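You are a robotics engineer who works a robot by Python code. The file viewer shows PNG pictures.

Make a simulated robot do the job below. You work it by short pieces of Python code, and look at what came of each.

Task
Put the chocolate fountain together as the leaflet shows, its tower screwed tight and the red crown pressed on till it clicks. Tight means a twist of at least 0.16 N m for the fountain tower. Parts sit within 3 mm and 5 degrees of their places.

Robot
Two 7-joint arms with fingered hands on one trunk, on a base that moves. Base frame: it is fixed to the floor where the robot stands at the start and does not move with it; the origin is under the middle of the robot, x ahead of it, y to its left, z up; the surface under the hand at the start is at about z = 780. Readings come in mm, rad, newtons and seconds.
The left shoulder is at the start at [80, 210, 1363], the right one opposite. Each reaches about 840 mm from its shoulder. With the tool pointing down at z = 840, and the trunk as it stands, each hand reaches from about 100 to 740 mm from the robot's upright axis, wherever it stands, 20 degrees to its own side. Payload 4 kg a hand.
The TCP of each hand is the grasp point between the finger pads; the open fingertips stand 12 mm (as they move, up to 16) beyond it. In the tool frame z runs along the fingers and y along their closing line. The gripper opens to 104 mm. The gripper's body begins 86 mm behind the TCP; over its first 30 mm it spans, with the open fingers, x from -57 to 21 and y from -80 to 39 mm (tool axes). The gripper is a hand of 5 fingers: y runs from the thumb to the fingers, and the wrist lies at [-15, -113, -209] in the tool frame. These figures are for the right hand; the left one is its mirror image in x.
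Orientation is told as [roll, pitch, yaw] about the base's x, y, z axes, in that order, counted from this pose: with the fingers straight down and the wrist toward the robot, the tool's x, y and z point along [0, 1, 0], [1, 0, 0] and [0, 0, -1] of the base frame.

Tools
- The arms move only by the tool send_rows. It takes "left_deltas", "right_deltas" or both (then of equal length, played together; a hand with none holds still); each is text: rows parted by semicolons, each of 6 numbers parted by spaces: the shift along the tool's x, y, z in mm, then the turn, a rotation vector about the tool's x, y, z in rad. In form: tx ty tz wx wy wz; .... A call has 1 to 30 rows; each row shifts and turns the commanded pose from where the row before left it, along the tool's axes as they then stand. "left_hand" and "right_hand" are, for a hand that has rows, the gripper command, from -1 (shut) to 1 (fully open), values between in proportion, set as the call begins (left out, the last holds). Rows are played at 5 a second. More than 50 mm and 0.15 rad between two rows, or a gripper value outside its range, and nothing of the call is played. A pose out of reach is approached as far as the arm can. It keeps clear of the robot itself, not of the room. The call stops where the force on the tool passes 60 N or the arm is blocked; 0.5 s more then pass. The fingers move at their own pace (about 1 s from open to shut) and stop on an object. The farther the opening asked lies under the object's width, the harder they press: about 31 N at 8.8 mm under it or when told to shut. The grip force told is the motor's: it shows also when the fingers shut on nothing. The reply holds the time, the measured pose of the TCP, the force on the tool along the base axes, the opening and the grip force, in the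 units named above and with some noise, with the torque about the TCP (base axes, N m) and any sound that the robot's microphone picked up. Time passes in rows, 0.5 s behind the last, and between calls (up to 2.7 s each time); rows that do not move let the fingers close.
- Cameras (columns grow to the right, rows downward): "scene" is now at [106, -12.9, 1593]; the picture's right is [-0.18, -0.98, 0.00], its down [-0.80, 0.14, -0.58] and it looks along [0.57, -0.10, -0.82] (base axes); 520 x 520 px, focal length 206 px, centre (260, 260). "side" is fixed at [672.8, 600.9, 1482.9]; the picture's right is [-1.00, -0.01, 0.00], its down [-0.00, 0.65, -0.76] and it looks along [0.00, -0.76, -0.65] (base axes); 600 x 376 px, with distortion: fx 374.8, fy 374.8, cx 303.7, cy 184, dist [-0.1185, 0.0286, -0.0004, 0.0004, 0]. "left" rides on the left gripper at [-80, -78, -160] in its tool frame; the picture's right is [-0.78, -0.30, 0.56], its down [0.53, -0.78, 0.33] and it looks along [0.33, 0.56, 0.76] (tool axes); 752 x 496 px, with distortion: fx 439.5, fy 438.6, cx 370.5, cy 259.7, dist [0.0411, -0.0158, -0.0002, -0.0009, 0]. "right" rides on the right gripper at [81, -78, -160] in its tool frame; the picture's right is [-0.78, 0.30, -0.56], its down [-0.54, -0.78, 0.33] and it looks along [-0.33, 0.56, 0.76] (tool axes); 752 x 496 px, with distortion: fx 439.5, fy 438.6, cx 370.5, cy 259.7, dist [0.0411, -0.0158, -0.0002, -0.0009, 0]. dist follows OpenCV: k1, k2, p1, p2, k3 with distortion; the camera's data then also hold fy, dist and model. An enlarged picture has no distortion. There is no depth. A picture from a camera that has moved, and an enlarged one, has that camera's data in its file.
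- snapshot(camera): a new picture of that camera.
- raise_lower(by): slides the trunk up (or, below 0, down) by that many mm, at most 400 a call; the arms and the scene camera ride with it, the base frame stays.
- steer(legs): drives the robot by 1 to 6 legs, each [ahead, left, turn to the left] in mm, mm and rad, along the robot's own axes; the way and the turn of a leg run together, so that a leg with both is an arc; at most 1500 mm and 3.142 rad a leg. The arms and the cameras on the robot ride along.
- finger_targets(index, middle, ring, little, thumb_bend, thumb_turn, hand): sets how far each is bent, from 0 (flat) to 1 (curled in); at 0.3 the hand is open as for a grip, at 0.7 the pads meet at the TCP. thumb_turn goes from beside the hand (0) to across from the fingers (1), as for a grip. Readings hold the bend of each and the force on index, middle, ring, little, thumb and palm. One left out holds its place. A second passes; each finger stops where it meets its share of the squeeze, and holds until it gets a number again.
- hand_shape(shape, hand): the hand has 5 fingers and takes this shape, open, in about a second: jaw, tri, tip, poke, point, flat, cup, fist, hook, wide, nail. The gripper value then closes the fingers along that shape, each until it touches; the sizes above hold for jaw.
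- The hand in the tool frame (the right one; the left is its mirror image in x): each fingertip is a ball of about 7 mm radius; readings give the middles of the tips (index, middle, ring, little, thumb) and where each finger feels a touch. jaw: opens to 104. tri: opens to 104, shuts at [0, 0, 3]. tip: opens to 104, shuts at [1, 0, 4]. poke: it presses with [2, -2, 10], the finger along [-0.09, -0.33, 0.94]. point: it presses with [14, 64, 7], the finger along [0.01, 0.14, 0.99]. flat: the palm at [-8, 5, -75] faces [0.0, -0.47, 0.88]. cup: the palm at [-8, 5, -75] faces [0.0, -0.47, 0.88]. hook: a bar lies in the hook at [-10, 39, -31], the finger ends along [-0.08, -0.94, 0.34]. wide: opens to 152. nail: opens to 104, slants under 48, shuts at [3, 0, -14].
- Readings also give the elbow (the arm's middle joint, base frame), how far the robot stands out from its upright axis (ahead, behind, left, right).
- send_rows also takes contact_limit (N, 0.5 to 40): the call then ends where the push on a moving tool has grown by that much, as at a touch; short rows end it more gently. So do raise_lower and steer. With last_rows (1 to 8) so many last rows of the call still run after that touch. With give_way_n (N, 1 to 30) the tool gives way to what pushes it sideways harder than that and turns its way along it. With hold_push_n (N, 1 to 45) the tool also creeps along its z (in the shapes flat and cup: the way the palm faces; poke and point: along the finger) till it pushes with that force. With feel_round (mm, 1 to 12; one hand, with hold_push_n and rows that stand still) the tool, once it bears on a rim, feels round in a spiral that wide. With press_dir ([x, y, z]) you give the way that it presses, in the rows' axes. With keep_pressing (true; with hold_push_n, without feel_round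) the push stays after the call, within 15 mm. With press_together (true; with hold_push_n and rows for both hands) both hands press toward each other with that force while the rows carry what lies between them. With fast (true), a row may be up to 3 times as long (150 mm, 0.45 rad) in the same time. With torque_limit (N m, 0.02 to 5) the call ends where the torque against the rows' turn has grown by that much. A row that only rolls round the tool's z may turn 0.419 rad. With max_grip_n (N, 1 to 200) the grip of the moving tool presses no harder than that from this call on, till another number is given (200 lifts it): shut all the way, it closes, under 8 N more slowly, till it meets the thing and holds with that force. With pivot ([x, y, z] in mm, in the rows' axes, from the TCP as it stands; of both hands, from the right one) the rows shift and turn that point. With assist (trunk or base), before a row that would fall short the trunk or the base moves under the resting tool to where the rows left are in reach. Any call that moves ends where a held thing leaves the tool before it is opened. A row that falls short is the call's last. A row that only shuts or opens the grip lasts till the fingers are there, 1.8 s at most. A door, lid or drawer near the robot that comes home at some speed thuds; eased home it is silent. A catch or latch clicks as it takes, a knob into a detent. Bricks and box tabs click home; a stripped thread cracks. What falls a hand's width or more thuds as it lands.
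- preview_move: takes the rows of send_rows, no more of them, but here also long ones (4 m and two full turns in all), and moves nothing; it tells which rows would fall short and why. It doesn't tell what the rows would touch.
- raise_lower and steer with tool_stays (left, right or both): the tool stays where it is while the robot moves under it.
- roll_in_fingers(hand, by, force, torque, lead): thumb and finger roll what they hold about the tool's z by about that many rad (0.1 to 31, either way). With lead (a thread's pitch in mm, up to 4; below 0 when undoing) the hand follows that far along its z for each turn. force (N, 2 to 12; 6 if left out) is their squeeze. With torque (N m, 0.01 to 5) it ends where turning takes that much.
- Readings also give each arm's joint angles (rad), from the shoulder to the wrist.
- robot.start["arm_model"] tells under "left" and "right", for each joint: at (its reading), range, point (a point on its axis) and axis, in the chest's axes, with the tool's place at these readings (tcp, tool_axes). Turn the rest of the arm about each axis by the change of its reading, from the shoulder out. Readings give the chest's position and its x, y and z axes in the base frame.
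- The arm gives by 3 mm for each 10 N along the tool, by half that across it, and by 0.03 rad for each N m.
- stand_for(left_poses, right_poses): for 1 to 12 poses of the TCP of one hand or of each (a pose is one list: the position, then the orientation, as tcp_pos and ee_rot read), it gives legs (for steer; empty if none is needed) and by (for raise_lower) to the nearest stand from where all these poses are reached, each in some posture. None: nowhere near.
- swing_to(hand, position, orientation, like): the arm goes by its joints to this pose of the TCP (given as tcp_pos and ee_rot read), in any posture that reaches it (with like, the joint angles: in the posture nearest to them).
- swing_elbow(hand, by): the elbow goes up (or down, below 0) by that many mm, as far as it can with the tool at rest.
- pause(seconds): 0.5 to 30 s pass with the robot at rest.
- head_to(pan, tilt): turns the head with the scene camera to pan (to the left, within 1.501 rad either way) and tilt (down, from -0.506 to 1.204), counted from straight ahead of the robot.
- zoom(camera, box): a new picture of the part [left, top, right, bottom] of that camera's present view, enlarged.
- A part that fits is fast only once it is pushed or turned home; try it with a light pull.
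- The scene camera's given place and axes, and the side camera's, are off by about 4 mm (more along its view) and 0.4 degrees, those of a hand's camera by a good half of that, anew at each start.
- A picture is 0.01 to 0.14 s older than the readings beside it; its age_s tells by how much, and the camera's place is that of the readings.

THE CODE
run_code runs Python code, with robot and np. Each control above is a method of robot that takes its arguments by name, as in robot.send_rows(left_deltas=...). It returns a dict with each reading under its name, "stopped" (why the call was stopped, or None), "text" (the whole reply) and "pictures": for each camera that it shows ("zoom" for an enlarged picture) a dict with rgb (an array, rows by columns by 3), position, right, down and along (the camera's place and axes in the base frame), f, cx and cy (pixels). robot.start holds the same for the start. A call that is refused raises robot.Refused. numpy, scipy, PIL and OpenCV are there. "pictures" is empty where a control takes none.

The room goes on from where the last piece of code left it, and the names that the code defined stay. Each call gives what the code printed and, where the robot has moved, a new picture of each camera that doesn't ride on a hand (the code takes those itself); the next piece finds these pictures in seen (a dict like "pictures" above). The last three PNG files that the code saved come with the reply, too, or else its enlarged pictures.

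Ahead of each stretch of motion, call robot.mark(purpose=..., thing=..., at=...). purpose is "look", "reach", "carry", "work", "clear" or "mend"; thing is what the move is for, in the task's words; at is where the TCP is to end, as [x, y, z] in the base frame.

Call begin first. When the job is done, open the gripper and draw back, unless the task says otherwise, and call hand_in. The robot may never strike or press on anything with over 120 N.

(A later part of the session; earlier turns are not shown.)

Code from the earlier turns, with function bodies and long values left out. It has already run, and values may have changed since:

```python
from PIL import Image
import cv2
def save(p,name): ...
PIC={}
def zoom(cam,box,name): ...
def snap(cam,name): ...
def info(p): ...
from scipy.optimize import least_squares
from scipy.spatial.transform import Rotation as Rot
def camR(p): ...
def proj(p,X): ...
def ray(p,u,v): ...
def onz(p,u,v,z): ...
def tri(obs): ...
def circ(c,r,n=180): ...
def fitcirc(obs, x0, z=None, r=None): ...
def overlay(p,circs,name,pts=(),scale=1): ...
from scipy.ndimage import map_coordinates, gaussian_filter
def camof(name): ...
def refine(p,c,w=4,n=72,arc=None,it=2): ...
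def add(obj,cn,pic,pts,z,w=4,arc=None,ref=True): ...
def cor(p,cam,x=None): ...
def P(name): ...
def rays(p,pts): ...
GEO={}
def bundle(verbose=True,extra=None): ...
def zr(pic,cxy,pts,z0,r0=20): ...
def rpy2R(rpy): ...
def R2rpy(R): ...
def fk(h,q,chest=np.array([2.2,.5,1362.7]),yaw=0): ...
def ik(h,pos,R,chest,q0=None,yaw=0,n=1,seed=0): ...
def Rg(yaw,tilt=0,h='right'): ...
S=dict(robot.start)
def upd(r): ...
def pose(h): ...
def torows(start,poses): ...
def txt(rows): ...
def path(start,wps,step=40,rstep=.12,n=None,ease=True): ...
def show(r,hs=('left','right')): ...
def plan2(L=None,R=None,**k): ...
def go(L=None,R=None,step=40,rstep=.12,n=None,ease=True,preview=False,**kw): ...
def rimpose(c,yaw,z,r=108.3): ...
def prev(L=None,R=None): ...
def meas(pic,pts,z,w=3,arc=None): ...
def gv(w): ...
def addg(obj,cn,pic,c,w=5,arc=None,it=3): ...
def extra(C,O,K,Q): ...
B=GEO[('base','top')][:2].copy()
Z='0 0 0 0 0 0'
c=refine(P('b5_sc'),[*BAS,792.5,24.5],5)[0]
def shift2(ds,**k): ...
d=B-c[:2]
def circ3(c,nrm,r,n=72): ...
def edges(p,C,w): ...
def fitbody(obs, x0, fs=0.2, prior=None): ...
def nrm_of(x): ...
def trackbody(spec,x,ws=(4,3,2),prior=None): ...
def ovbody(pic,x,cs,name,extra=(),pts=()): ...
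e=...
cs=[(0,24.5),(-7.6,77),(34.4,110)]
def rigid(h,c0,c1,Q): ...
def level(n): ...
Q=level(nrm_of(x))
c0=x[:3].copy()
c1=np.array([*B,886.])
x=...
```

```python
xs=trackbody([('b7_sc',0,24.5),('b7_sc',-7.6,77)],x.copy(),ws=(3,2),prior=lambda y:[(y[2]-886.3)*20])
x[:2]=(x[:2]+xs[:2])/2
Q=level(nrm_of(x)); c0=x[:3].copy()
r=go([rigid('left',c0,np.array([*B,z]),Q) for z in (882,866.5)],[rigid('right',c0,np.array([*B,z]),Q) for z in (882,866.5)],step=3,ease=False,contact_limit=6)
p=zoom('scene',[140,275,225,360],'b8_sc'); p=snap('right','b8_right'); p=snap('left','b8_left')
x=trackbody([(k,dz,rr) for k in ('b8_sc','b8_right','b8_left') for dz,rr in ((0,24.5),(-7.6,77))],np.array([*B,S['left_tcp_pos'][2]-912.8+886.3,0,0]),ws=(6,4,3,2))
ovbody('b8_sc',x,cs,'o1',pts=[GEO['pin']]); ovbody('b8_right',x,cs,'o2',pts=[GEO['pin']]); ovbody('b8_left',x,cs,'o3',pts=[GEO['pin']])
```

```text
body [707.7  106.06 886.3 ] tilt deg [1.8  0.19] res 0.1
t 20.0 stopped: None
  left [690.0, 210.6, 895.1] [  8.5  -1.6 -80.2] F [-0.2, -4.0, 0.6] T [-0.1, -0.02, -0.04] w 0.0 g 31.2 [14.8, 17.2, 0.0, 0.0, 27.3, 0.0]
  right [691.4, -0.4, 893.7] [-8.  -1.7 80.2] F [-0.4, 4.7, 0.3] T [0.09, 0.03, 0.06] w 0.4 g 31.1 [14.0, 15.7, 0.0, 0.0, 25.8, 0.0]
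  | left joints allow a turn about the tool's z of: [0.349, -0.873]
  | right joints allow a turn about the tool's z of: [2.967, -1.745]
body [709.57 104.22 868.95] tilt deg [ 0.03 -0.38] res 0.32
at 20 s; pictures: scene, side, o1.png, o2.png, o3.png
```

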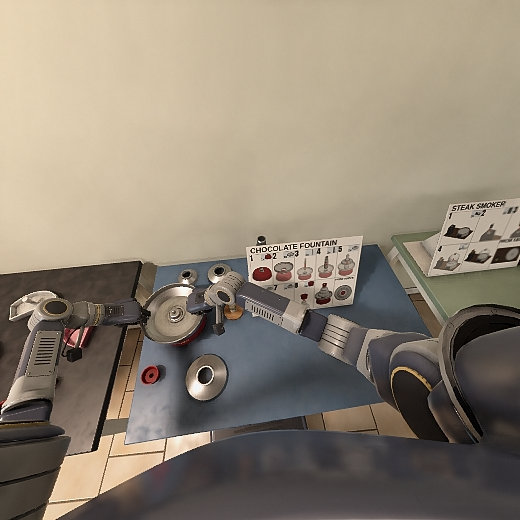

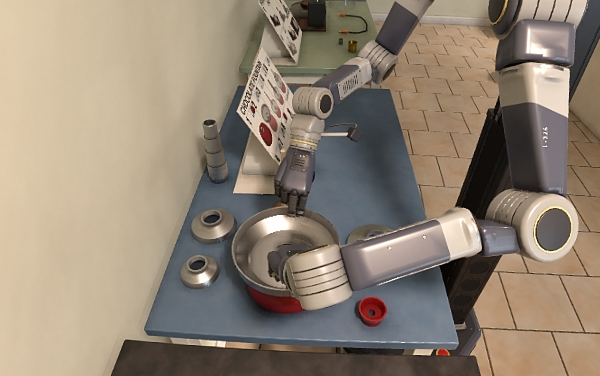

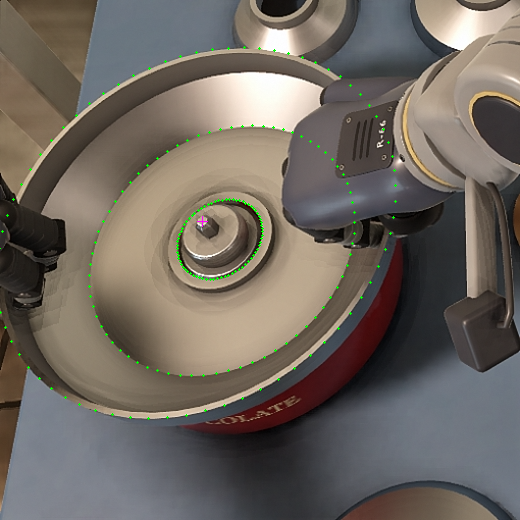

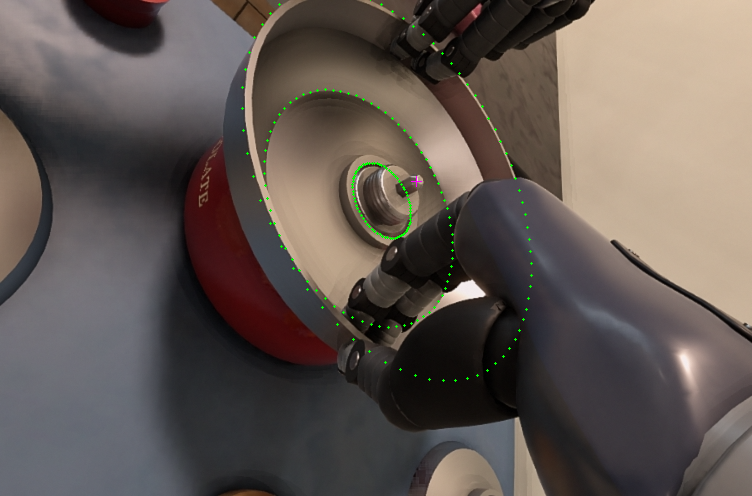

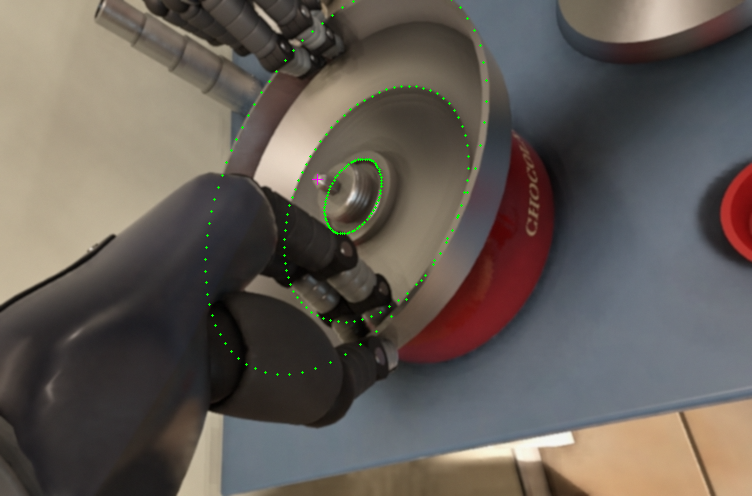

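```python
A=GEO['augtop'][:2].copy()
robot.mark(purpose="clear",thing="basin",at=[691,0,960])
r=upd(robot.send_rows(left_deltas=Z,right_deltas=Z,left_hand=gv(28),right_hand=gv(28))); show(r)
robot.mark(purpose="reach",thing="auger",at=[*A,972])
pl_,Rl_=pose('left'); pr_,Rr_=pose('right')
L=[(pl_+[-2,0,35],Rl_),([655,240,965],Rg(-70)),([545,255,960],Rg(-38))]
R=[(pr_+[-2,0,35],Rr_),([690,-5,1000],Rg(76)),([705,-50,1030],Rg(68)),([*A,1015],Rg(60))]
go(L,R,preview=True,step=26)
r=go(L,R,step=26)
p=zoom('right',[250,220,500,480],'a1_right'); p=snap('left','a1_left'); p=zoom('side',[225,130,350,300],'a1_side')
```

```text
t 22.9 stopped: None
  left [690.0, 210.2, 895.8] [  8.5  -1.7 -80.2] F [0.3, 0.6, -0.4] T [-0.01, 0.02, 0.02] w 30.4 g 0.0 [0.1, 0.1, 0.1, 0.1, 0.1, 0.0]
  right [690.1, -1.0, 894.7] [-8.3 -1.7 79.7] F [1.1, -0.1, 0.1] T [0.01, -0.01, 0.02] w 27.8 g 0.1 [0.0, 0.0, 0.0, 0.0, 0.0, 0.0]
  | left_mean force: [0.01, -0.44, 0.32]
  | right_mean force: [0.04, 0.05, -0.16]
  | left joints allow a turn about the tool's z of: [0.349, -0.873]
  | right joints allow a turn about the tool's z of: [2.967, -1.745]
every row is in reach
left fingertips at the last pose, as now bent (base frame): [[555.0, 235.0, 955.0], [566.0, 250.0, 954.0], [554.0, 279.0, 1014.0], [560.0, 288.0, 1020.0], [527.0, 269.0, 956.0]]
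right fingertips at the last pose, as now bent (base frame): [[726.0, -78.0, 1010.0], [741.0, -86.0, 1010.0], [741.0, -118.0, 1069.0], [751.0, -125.0, 1076.0], [711.0, -119.0, 1011.0]]
t 25.6 stopped: None
  left [545.1, 255.7, 957.8] [  0.4   0.1 -38. ] F [0.9, 0.2, -0.6] T [0.03, -0.01, -0.01] w 30.4 g 0.1 [0.1, 0.1, 0.1, 0.0, 0.0, 0.0]
  right [723.1, -100.8, 1013.8] [ 0.2  0.3 60.2] F [0.2, -0.4, 0.3] T [-0.01, 0.04, 0.02] w 27.9 g 0.0 [0.0, 0.0, 0.0, 0.0, 0.1, 0.1]
  | left joints allow a turn about the tool's z of: [2.793, -2.793]
  | right joints allow a turn about the tool's z of: [1.745, -2.967]
at 26 s; pictures: scene, side, a1_right.png, a1_left.png, a1_side.png
```

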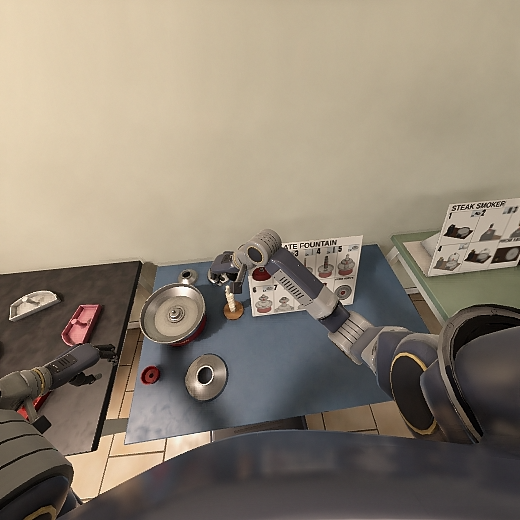

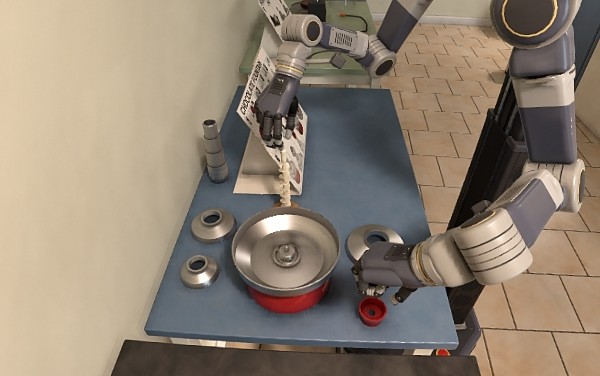

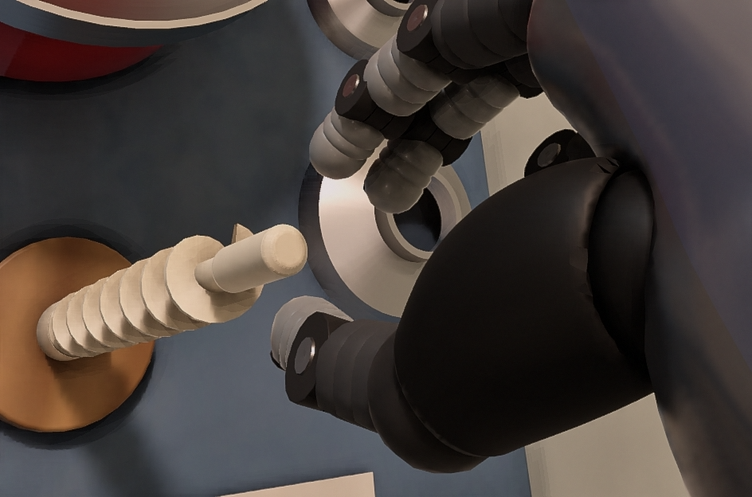

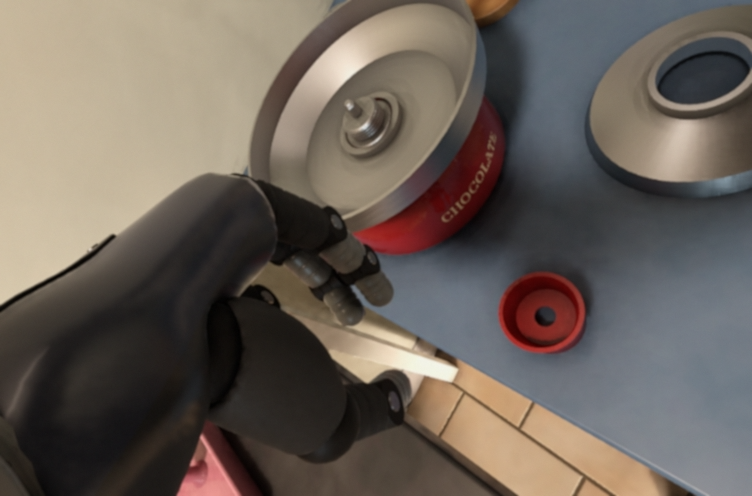

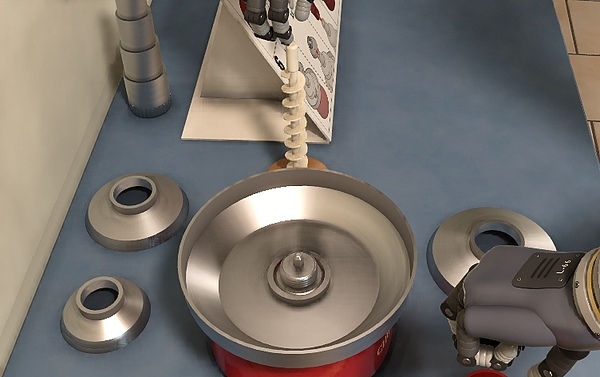

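```python
X,e=tri([(P('a1_right'),288,248),(P('a1_side'),292,47)]); print(X,e,onz(P('a1_right'),288,248,987.7),GEO['augtop'])
A=(onz(P('a1_right'),288,248,987.7)[:2]+GEO['augtop'][:2])/2
Ra=Rg(60); g=np.array([*A,977.])-1.3*Ra[:,1]
r=go(R=[(g+[0,0,18],Ra),(g,Ra)],step=14)
p=zoom('right',[250,220,500,480],'a2_right')
print(onz(P('a1_right'),288,248,987.7)-g)
```

```text
[721.87 -97.84 987.47] [1.14 1.14] [723.   -98.09 987.7 ] [721.56 -99.15 987.71]
t 27.0 stopped: None
  right [720.7, -99.8, 978.1] [-0.2 -0.2 60.3] F [0.5, 0.3, 1.4] T [0.01, 0.0, 0.02] w 27.9 g 0.2 [0.0, 0.0, 0.0, 0.1, 0.0, 0.0]
  | right joints allow a turn about the tool's z of: [2.094, -2.793]
[ 1.37  1.66 10.7 ]
at 27 s; pictures: scene, side, a2_right.png
```

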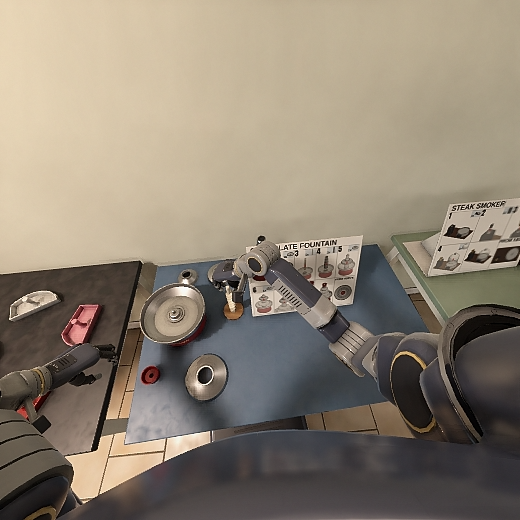

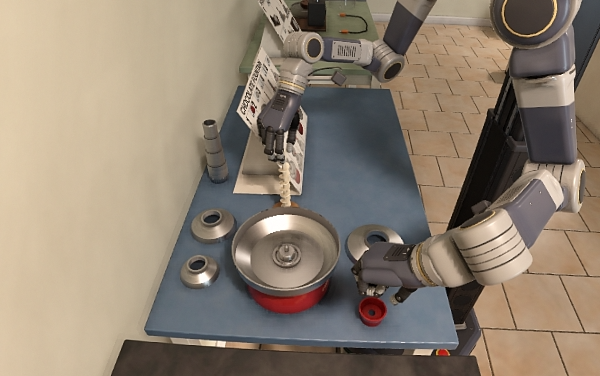

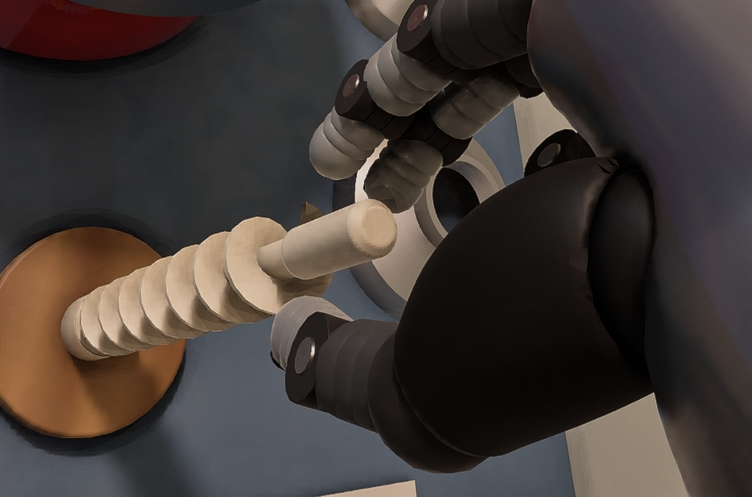

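```python
X,e=tri([(P('a1_right'),288,248),(P('a2_right'),376,226)]); pr_,Rr_=pose('right'); print(X,e,Rr_.T@(X-pr_))
robot.mark(purpose="carry",thing="auger",at=[*B,1068])
r=upd(robot.send_rows(right_deltas=Z,right_hand=-1,max_grip_n=18)); show(r,['right']); print(r['right_fingertips'])
p=zoom('right',[250,220,500,480],'a3_right')
pr_,Rr_=pose('right'); G0=pr_.copy()
r=go(R=[(pr_+[0,0,32],Rr_)],n=4,contact_limit=10)
p=zoom('right',[250,220,500,480],'a4_right'); p=zoom('scene',[210,275,260,325],'a4_sc')
```

```text
[722.84 -98.47 988.08] [0.32 0.32] [-1.23  2.25 -9.97]
t 28.7 stopped: None
  right [720.6, -99.7, 978.1] [-0.2 -0.2 60.3] F [0.2, 0.0, 0.9] T [-0.01, -0.04, -0.01] w 3.8 g 12.1 [6.4, 5.9, 0.0, 0.0, 10.7, 0.1]
  | left_mean force: [-0.12, -0.13, 0.04]
  | right_mean force: [0.26, 0.03, -0.02]
  | right joints allow a turn about the tool's z of: [2.094, -2.793]
[[9.8, 9.2, 3.2], [-9.3, 5.6, 2.4], [-25.1, -7.3, -60.2], [-36.0, -8.6, -64.9], [-0.3, -10.9, 2.6]]
t 30.4 stopped: None
  right [721.9, -99.3, 1009.2] [-0.2 -0.2 60.3] F [0.7, 0.4, -0.4] T [0.0, 0.0, 0.03] w 3.8 g 14.1 [8.8, 7.7, 0.0, 0.0, 12.4, 0.0]
  | right joints allow a turn about the tool's z of: [3.665, -2.967]
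at 30 s; pictures: scene, side, a3_right.png, a4_right.png, a4_sc.png
```

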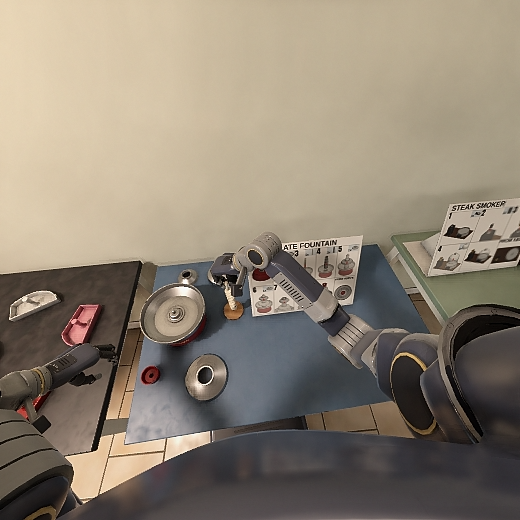

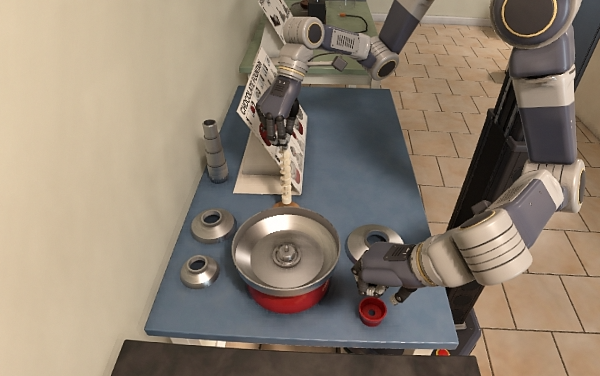

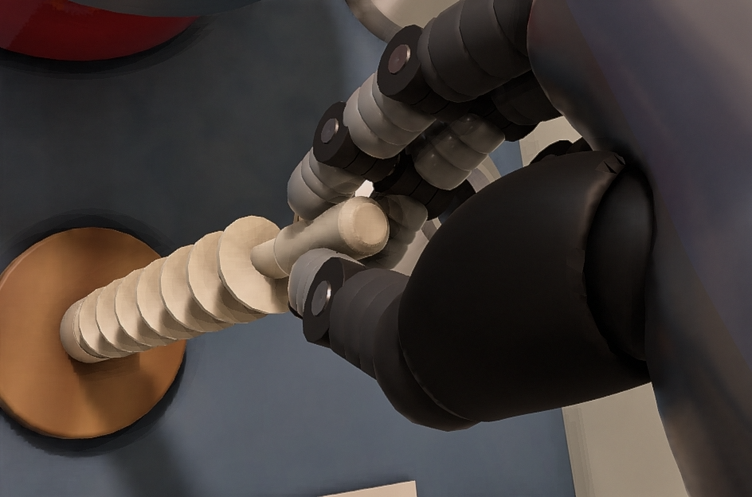

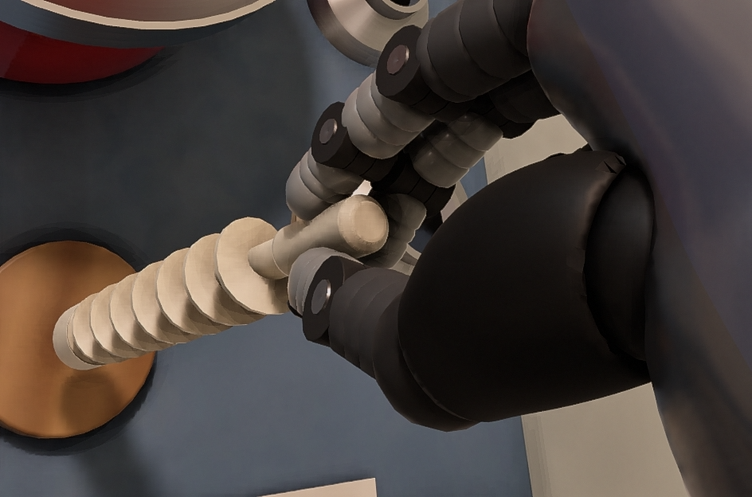

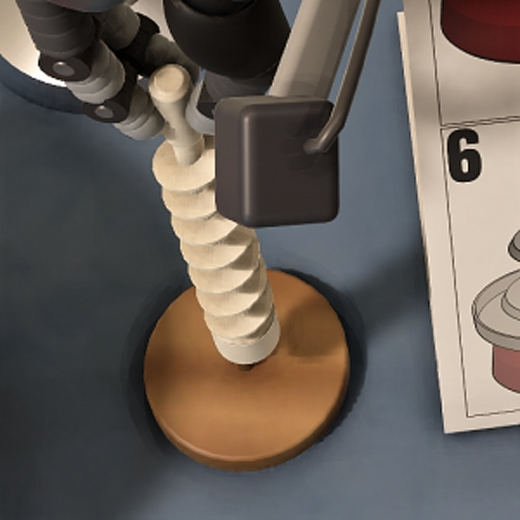

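```python
pr_,Rr_=pose('right'); Ra=Rg(55)
r=go(R=[(pr_+[0,8,60],Rr_),([719,-45,1112],Rg(58)),([712,60,1116],Ra),([*(B-[1,1]),1092],Ra)],step=26)
p=zoom('scene',[150,265,210,330],'a5_sc'); p=zoom('side',[260,215,312,272],'a5_side'); p=zoom('left',[310,40,420,160],'a5_left')
```

```text
t 33.3 stopped: None
  right [709.5, 105.1, 1092.3] [-0.1  0.  54.7] F [-0.4, -0.4, -0.7] T [-0.01, -0.02, 0.01] w 3.5 g 12.3 [8.0, 5.5, 0.0, 0.1, 10.4, 0.0]
  | right joints allow a turn about the tool's z of: [1.92, -1.571]
at 33 s; pictures: scene, side, a5_sc.png, a5_side.png, a5_left.png
```

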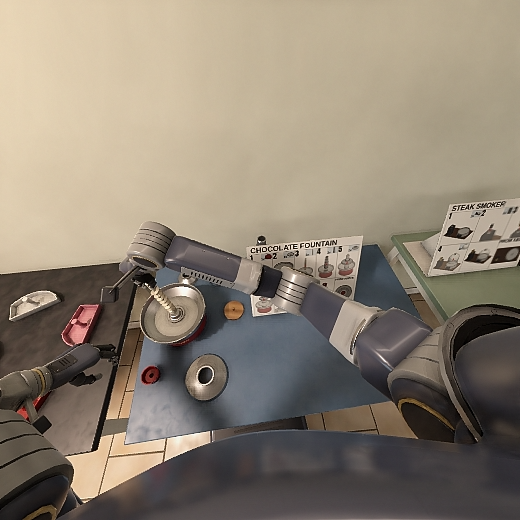

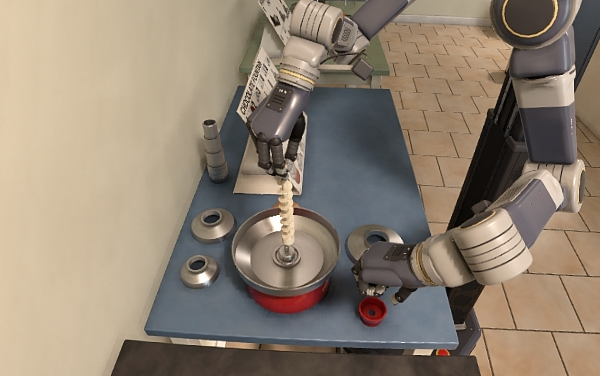

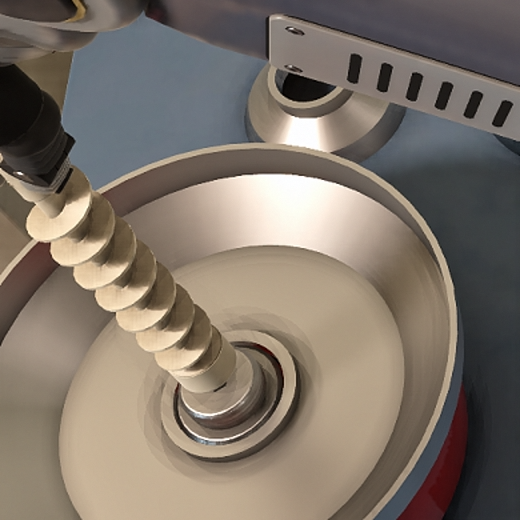

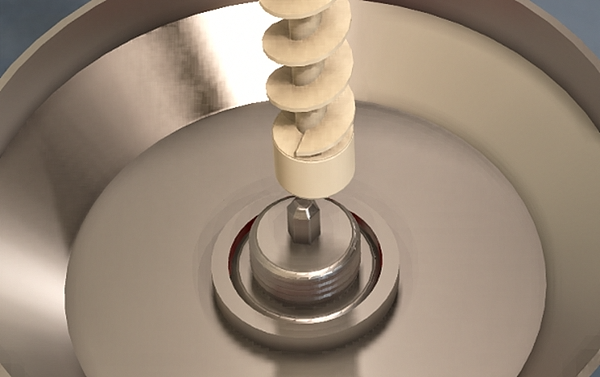

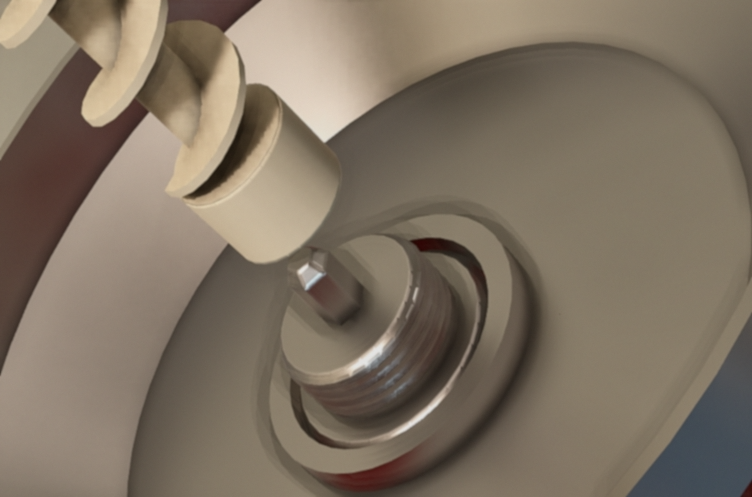

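```python
def Pfix(name,X,uv):
    p=P(name); d=ray(p,*uv); v=np.array(X)-p['position']; q=dict(p); q['position']=p['position']+(v-d*(v@d)); print(name,'shift',q['position']-p['position']); return q
PIN=GEO['pin'].copy(); PIN[:2]=B
ps_=Pfix('a5_side',PIN,(304,202)); pl5=Pfix('a5_left',PIN,(308,271))
f1=[(276,177),(290,193),(314,198),(340,192),(355,174)]; f2=[(231,250),(260,263),(295,252),(325,220),(341,178)]; f3=[(180,380),(200,393),(225,385),(238,360)]
c,e=fitcirc([(ps_,f1),(pl5,f2),(P('a5_sc'),f3)],[*B,906,12.5]); print(c,e)
for p_,nm in ((ps_,'o1'),(pl5,'o2'),(P('a5_sc'),'o3')):
    overlay(p_,[c,[*B,869,30.5],[*B,882.5,16]],nm,pts=[PIN])
```

```text
a5_side shift [ 0.36  0.17 -0.12]
a5_left shift [ 1.35 -0.87  2.2 ]
[706.58 100.26 910.49  13.68] 0.98
at 33 s; pictures: o1.png, o2.png, o3.png
```

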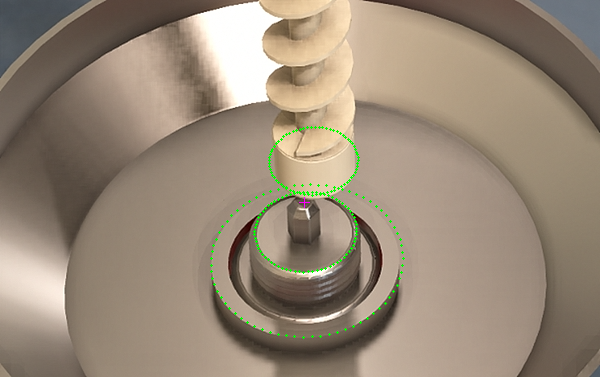

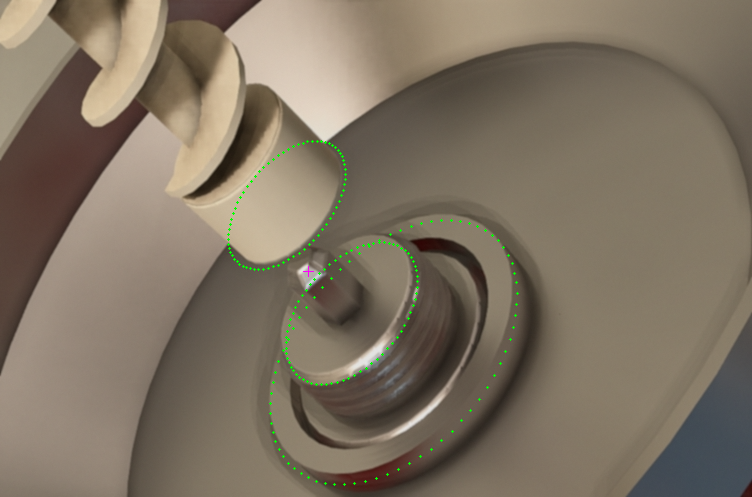

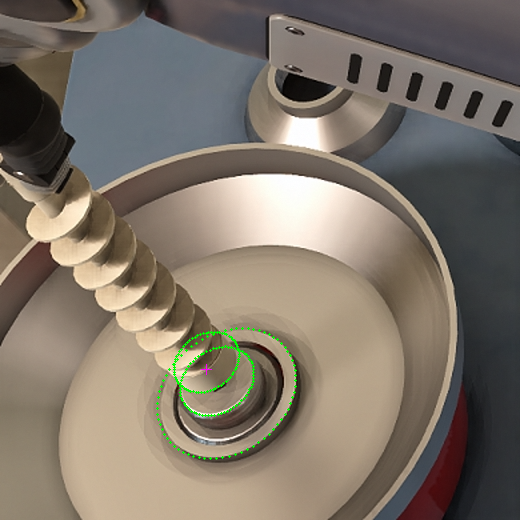

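```python
for nm,ob in (('side+left',[(ps_,f1),(pl5,f2)]),('side+sc',[(ps_,f1),(P('a5_sc'),f3)]),('left+sc',[(pl5,f2),(P('a5_sc'),f3)])):
    print(nm,fitcirc(ob,[*B,906,12.5],r=12.5))
for p_,f_ in ((ps_,f1),(pl5,f2),(P('a5_sc'),f3)): print(fitcirc([(p_,f_)],[*B,906,12.5],z=906.5))
p=zoom('right',[250,220,500,480],'a5_right'); p=zoom('scene',[160,295,190,325],'a5b_sc')
print(PIC['a5_right']['age_s'],PIC['a5_sc']['age_s'],PIC['a5_side']['age_s'],PIC['a5_left']['age_s'])
```

```text
side+left (array([706.1 , 101.99, 910.61,  12.5 ]), 0.93)
side+sc (array([706.03, 100.31, 907.21,  12.5 ]), 0.15)
left+sc (array([705.65,  99.98, 910.62,  12.5 ]), 0.93)
(array([706.11,  99.4 , 906.5 ,  12.74]), 0.13)
(array([712.37,  97.3 , 906.5 ,  13.45]), 0.27)
(array([706.32, 100.57, 906.5 ,  12.51]), 0.13)
0.038 0.022 0.018 0.033
at 33 s; pictures: a5_right.png, a5b_sc.png
```

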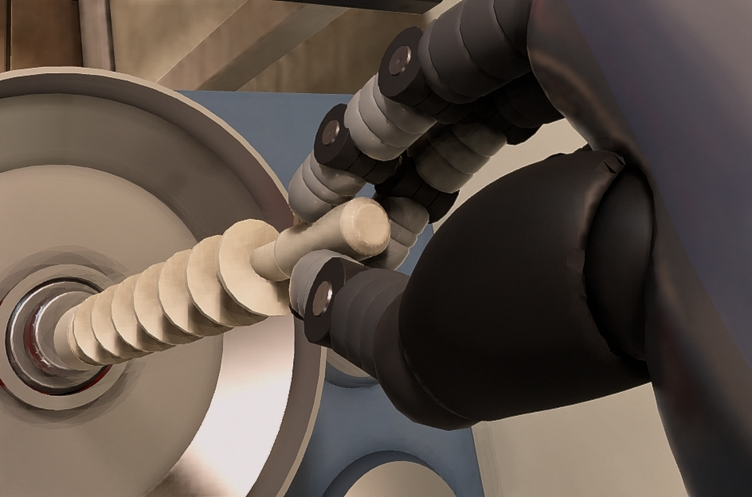

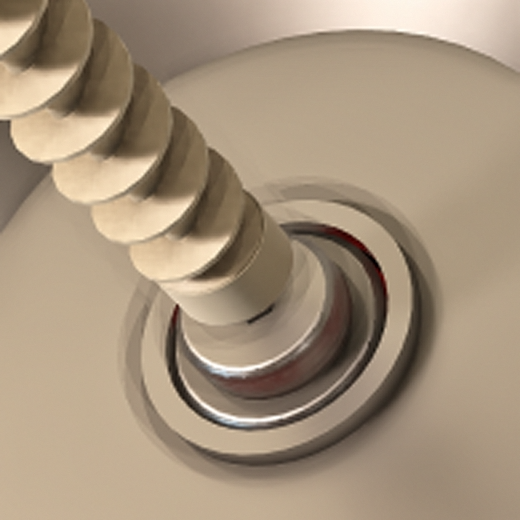

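```python
pr_,Rr_=pose('right'); top=onz(P('a5_right'),367,224,pr_[2]+10); foot=np.array([706.1,100.2,907.3]); print(top,Rr_.T@(top-pr_))
n=(top-foot)/np.linalg.norm(top-foot); Q=level(n); print(np.degrees(n[:2]))
r=go(R=[rigid('right',foot,np.array([*B,900.5]),Q)],n=3)
p=zoom('scene',[160,295,190,325],'a6_sc'); p=zoom('side',[266,230,308,268],'a6_side'); p=zoom('left',[310,50,420,160],'a6_left')
for nm in ('a6_sc','a6_side','a6_left'): overlay(P(nm),[[*B,900.5,12.5],[*B,882.5,16]],nm+'o')
```

```text
[ 708.8  105.2 1102.3] [  0.61  -0.32 -10.  ]
[0.79 1.47]
t 34.2 stopped: None
  right [710.1, 105.1, 1085.6] [ 0.1 -1.3 54.7] F [-0.2, 0.8, -1.6] T [0.03, 0.02, 0.01] w 3.6 g 12.3 [8.4, 5.6, 0.1, 0.1, 11.0, 0.0]
  | right joints allow a turn about the tool's z of: [1.92, -1.571]
at 34 s; pictures: scene, side, a6_sco.png, a6_sideo.png, a6_lefto.png
```

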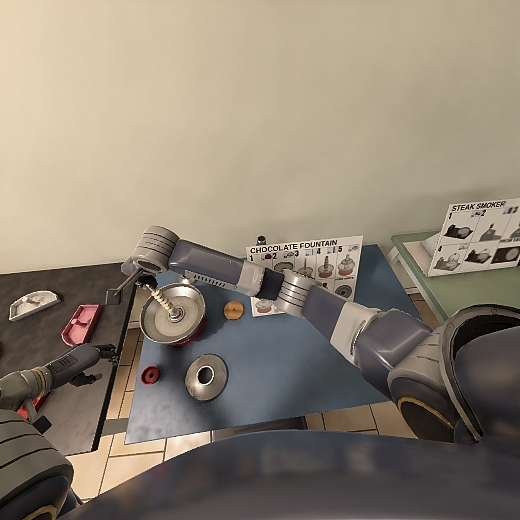

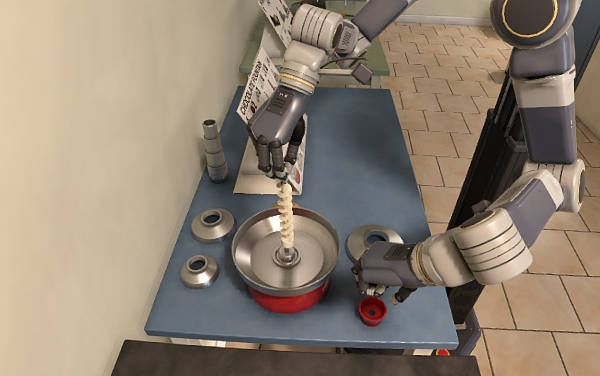

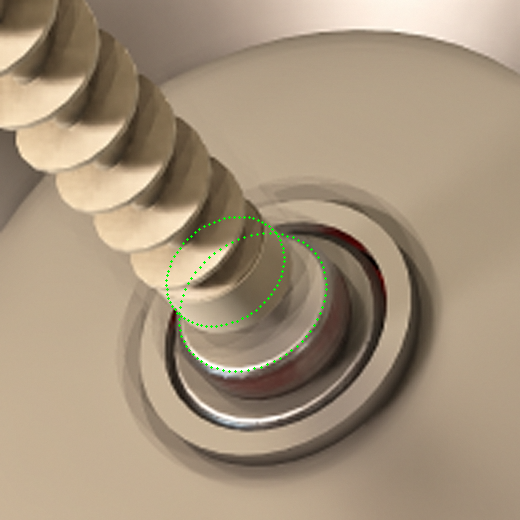

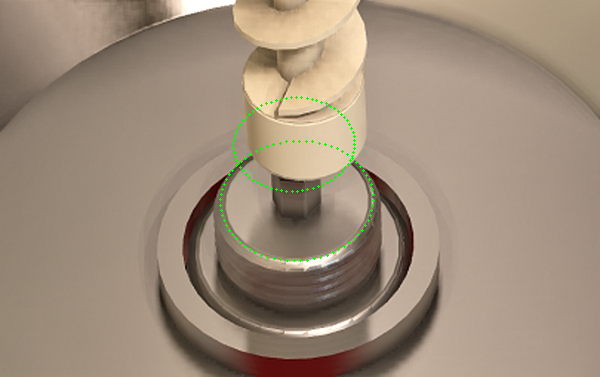

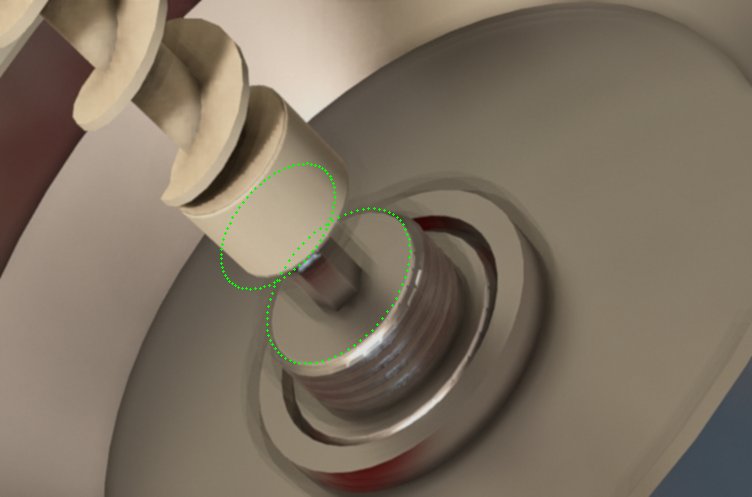

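```python
c,e=fitcirc([(P('a6_side'),[(247,143),(270,172),(307,180),(345,170),(367,140)]),(P('a6_sc'),[(178,310),(200,329),(235,331),(275,311),(294,272)])],[*B,901,12.5],r=12.5); print(c,e)
d=np.clip(B-c[:2],-3,3); pr_,Rr_=pose('right'); ZF=pr_[2]-c[2]; print(d,ZF)
r=go(R=[(pr_+[d[0],d[1],-1.5],Rr_),(pr_+[d[0],d[1],-9],Rr_),(pr_+[d[0]*.5,d[1]*.5,-19],Rr_)],step=2.5,ease=False,contact_limit=3)
print('foot z',S['right_tcp_pos'][2]-ZF)
p=zoom('scene',[160,295,190,325],'a7_sc'); p=zoom('side',[266,230,308,268],'a7_side'); p=zoom('left',[310,50,420,160],'a7_left')
```

```text
[707.17 102.72 900.95  12.5 ] 0.23
[2.53 2.39] 184.65072248753893
t 36.5 stopped: None
  right [710.4, 105.7, 1066.5] [ 0.1 -1.3 54.7] F [-0.1, -0.2, -0.2] T [-0.03, -0.03, 0.03] w 2.3 g 12.1 [11.9, 10.0, 0.0, 0.1, 11.1, 0.1]
  | right joints allow a turn about the tool's z of: [1.92, -1.571]
foot z 881.8492775124611
at 37 s; pictures: scene, side, a7_sc.png, a7_side.png, a7_left.png
```

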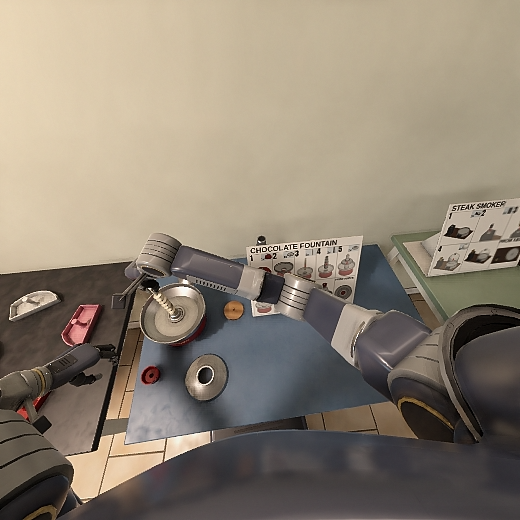

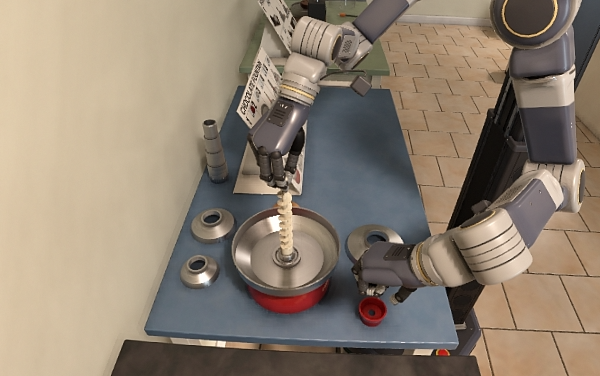

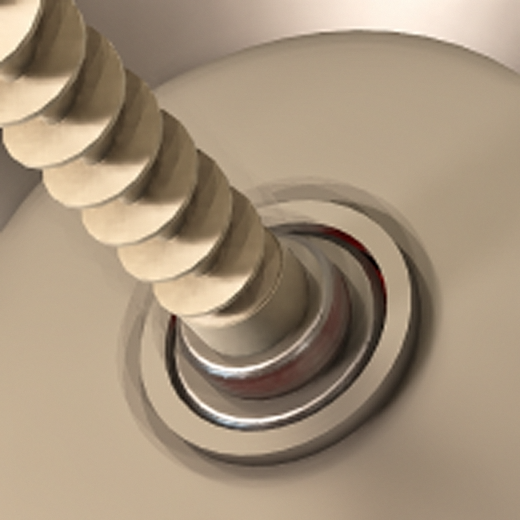

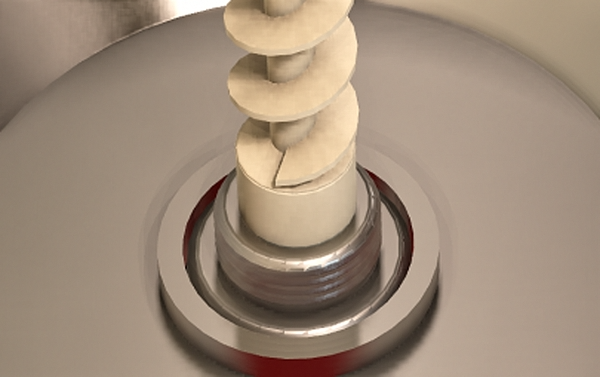

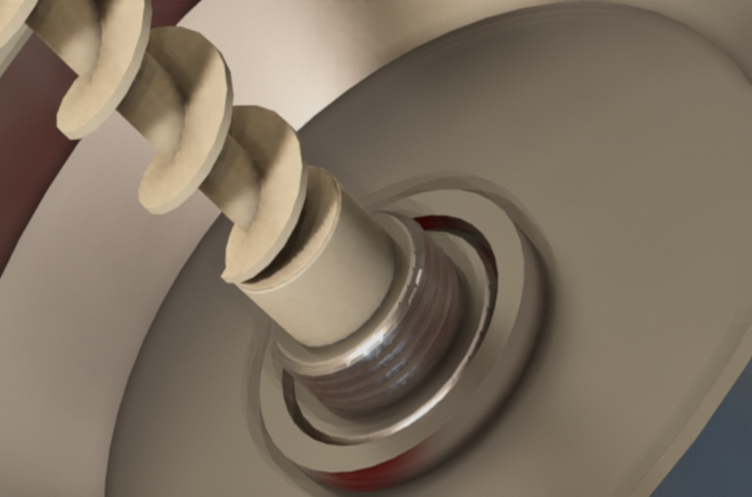

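```python
print(zr('a7_side',B,[(240,212),(262,240),(298,248),(335,238),(356,210)],883,12.5))
a=meas('tow3_right',[(279,165),(352,105),(476,215),(402,278)],970); b=meas('tow3_sc',[(181,208),(237,168),(290,208),(234,250)],970); c=meas('tow2_side',[(251,55),(277,38),(304,49),(277,67)],970,w=2.5)
TW,e=fitcirc([(P('tow3_right'),a[1]),(P('tow3_sc'),b[1]),(P('tow2_side'),c[1])],a[0]); print(TW,e)
robot.mark(purpose="clear",thing="auger",at=[712,100,1110])
r=upd(robot.send_rows(right_deltas=Z,right_hand=gv(36),max_grip_n=200)); show(r,['right'])
robot.mark(purpose="reach",thing="fountain tower",at=[TW[0],TW[1],960])
pr_,Rr_=pose('right')
R=[(pr_+[0,0,36],Rr_),([735,50,1128],Rg(48)),([850,-160,1125],Rg(18)),([TW[0]-6,TW[1],1085],Rg(5))]
go(R=R,preview=True,step=32)
r=go(R=R,step=32)
r=upd(robot.hand_shape(shape='tip',hand='right')); print(r['right_fingertips'])
p=snap('right','t1_right'); p=zoom('side',[150,20,330,200],'t1_side'); p=zoom('side',[240,160,340,275],'a8_side')
```

```text
(array([881.83,  12.4 ]), np.float64(0.32))
[ 924.61 -249.8   971.18   14.54] 0.51
t 38.0 stopped: None
  right [710.1, 105.8, 1066.7] [ 0.1 -1.3 54.7] F [0.1, -0.5, 0.5] T [0.0, -0.01, 0.01] w 38.4 g 0.0 [0.0, 0.0, 0.2, 0.1, 0.0, 0.0]
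  | left_mean force: [0.06, -0.02, 0.07]
  | right_mean force: [0.13, 0.05, -0.26]
  | right joints allow a turn about the tool's z of: [1.92, -1.571]
every row is in reach
right fingertips at the last pose, as now bent (base frame): [[944.0, -238.0, 1080.0], [946.0, -256.0, 1081.0], [916.0, -275.0, 1140.0], [915.0, -286.0, 1146.0], [893.0, -252.0, 1080.0]]
t 41.9 stopped: None
  right [921.5, -249.7, 1083.8] [0.6 0.1 5.3] F [0.8, 0.1, -0.4] T [0.01, 0.01, -0.01] w 38.4 g 0.0 [0.1, 0.0, 0.0, 0.0, 0.0, 0.0]
  | right joints allow a turn about the tool's z of: [1.745, -1.571]
[[-0.3, 58.4, 2.4], [-8.1, -3.9, -43.8], [-24.9, -7.3, -56.4], [-36.1, -8.6, -62.0], [-0.5, -59.0, 2.6]]
at 45 s; pictures: scene, side, t1_right.png, t1_side.png, a8_side.png
```

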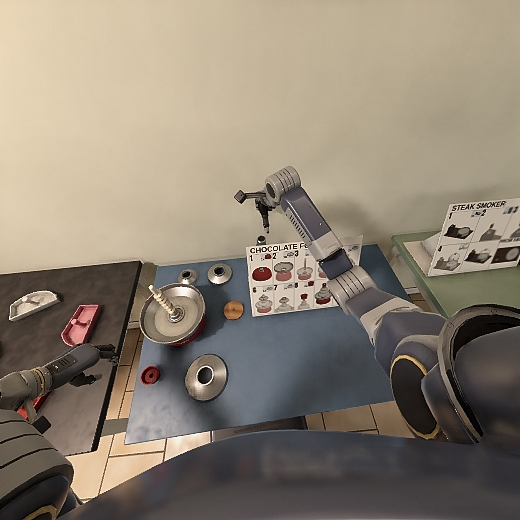

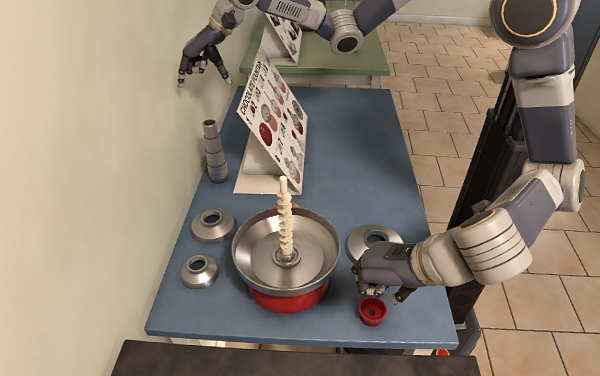

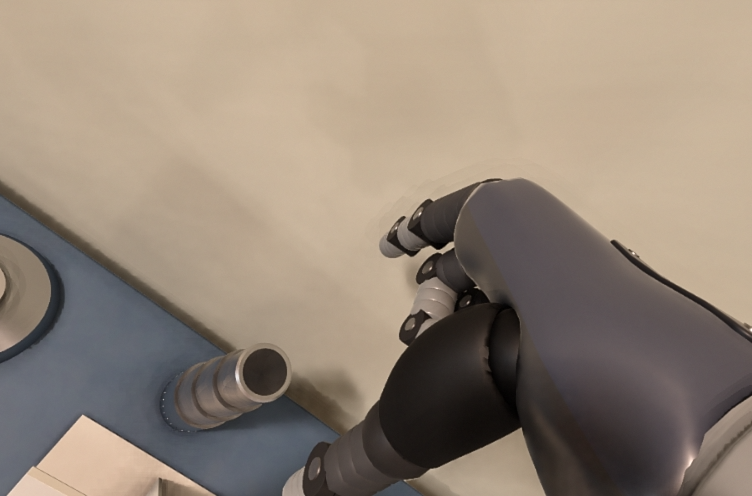

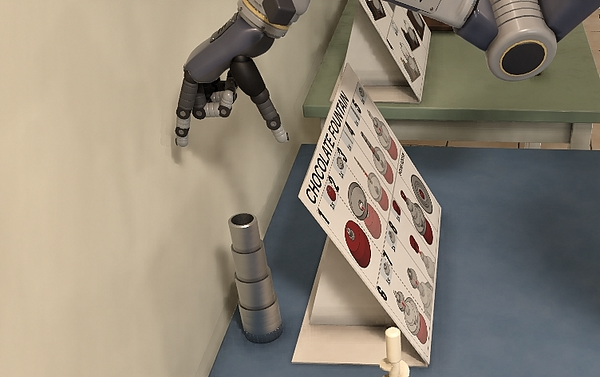

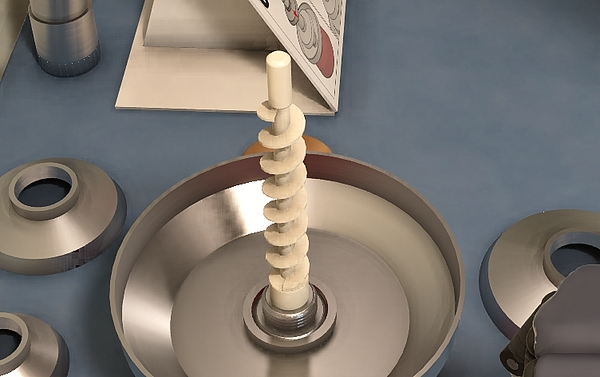

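```python
p=zoom('right',[200,320,320,430],'t2_right')
a2=refine(P('t2_right'),TW,14,it=4); print(a2[0],a2[2])
p=zoom('scene',[245,225,280,260],'t2_sc'); b2=refine(P('t2_sc'),TW,6,it=3); print(b2[0],b2[2])
TW2,e=fitcirc([(P('t2_right'),a2[1]),(P('t2_sc'),b2[1]),(P('tow2_side'),c[1])],TW); print(TW2,e)
overlay(P('t2_right'),[TW2],'o1')
# hand outline from the side picture, taken in the plane y=-250
p=P('t1_side')
def ony(p,u,v,y): d=ray(p,u,v); return p['position']+d*(y-p['position'][1])/d[1]
pr_,Rr_=pose('right')
for uv in [(176,140),(177,112),(183,65),(289,136),(268,90),(252,58),(275,42),(290,30)]: print(uv,(ony(p,*uv,-250)-pr_).round())
print('leaf top',tri([(P('t1_side'),299,196),(P('tow3_sc'),4,335)]), 'right corner', ony(p,347,63,-608))
print(S['right_elbow'],S['right_joint angles'],S['chest position'])
```

```text
[ 925.24 -249.32  971.18   14.57] 0.030776747156584593
[ 925.05 -249.36  971.18   14.55] 0.06932863466224581
[ 924.94 -249.3   971.54   14.53] 0.15
(176, 140) [66. -1. -3.]
(177, 112) [57. -1. 33.]
(183, 65) [38. -1. 88.]
(289, 136) [-71.  -1.   3.]
(268, 90) [-54.  -1.  59.]
(252, 58) [-42.  -1.  96.]
(275, 42) [-70.  -1. 114.]
(290, 30) [-88.  -1. 126.]
leaf top (array([ 832.66, -178.43, 1045.74]), array([0.24, 0.24])) right corner [ 815.54 -608.   1042.53]
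[571.6, -400.5, 1156.2] [0.227, 0.866, -0.632, 1.281, 0.309, -1.37, 0.328] [281.5, -129.6, 1364.0]
at 48 s; pictures: t2_right.png, t2_sc.png, o1.png
```

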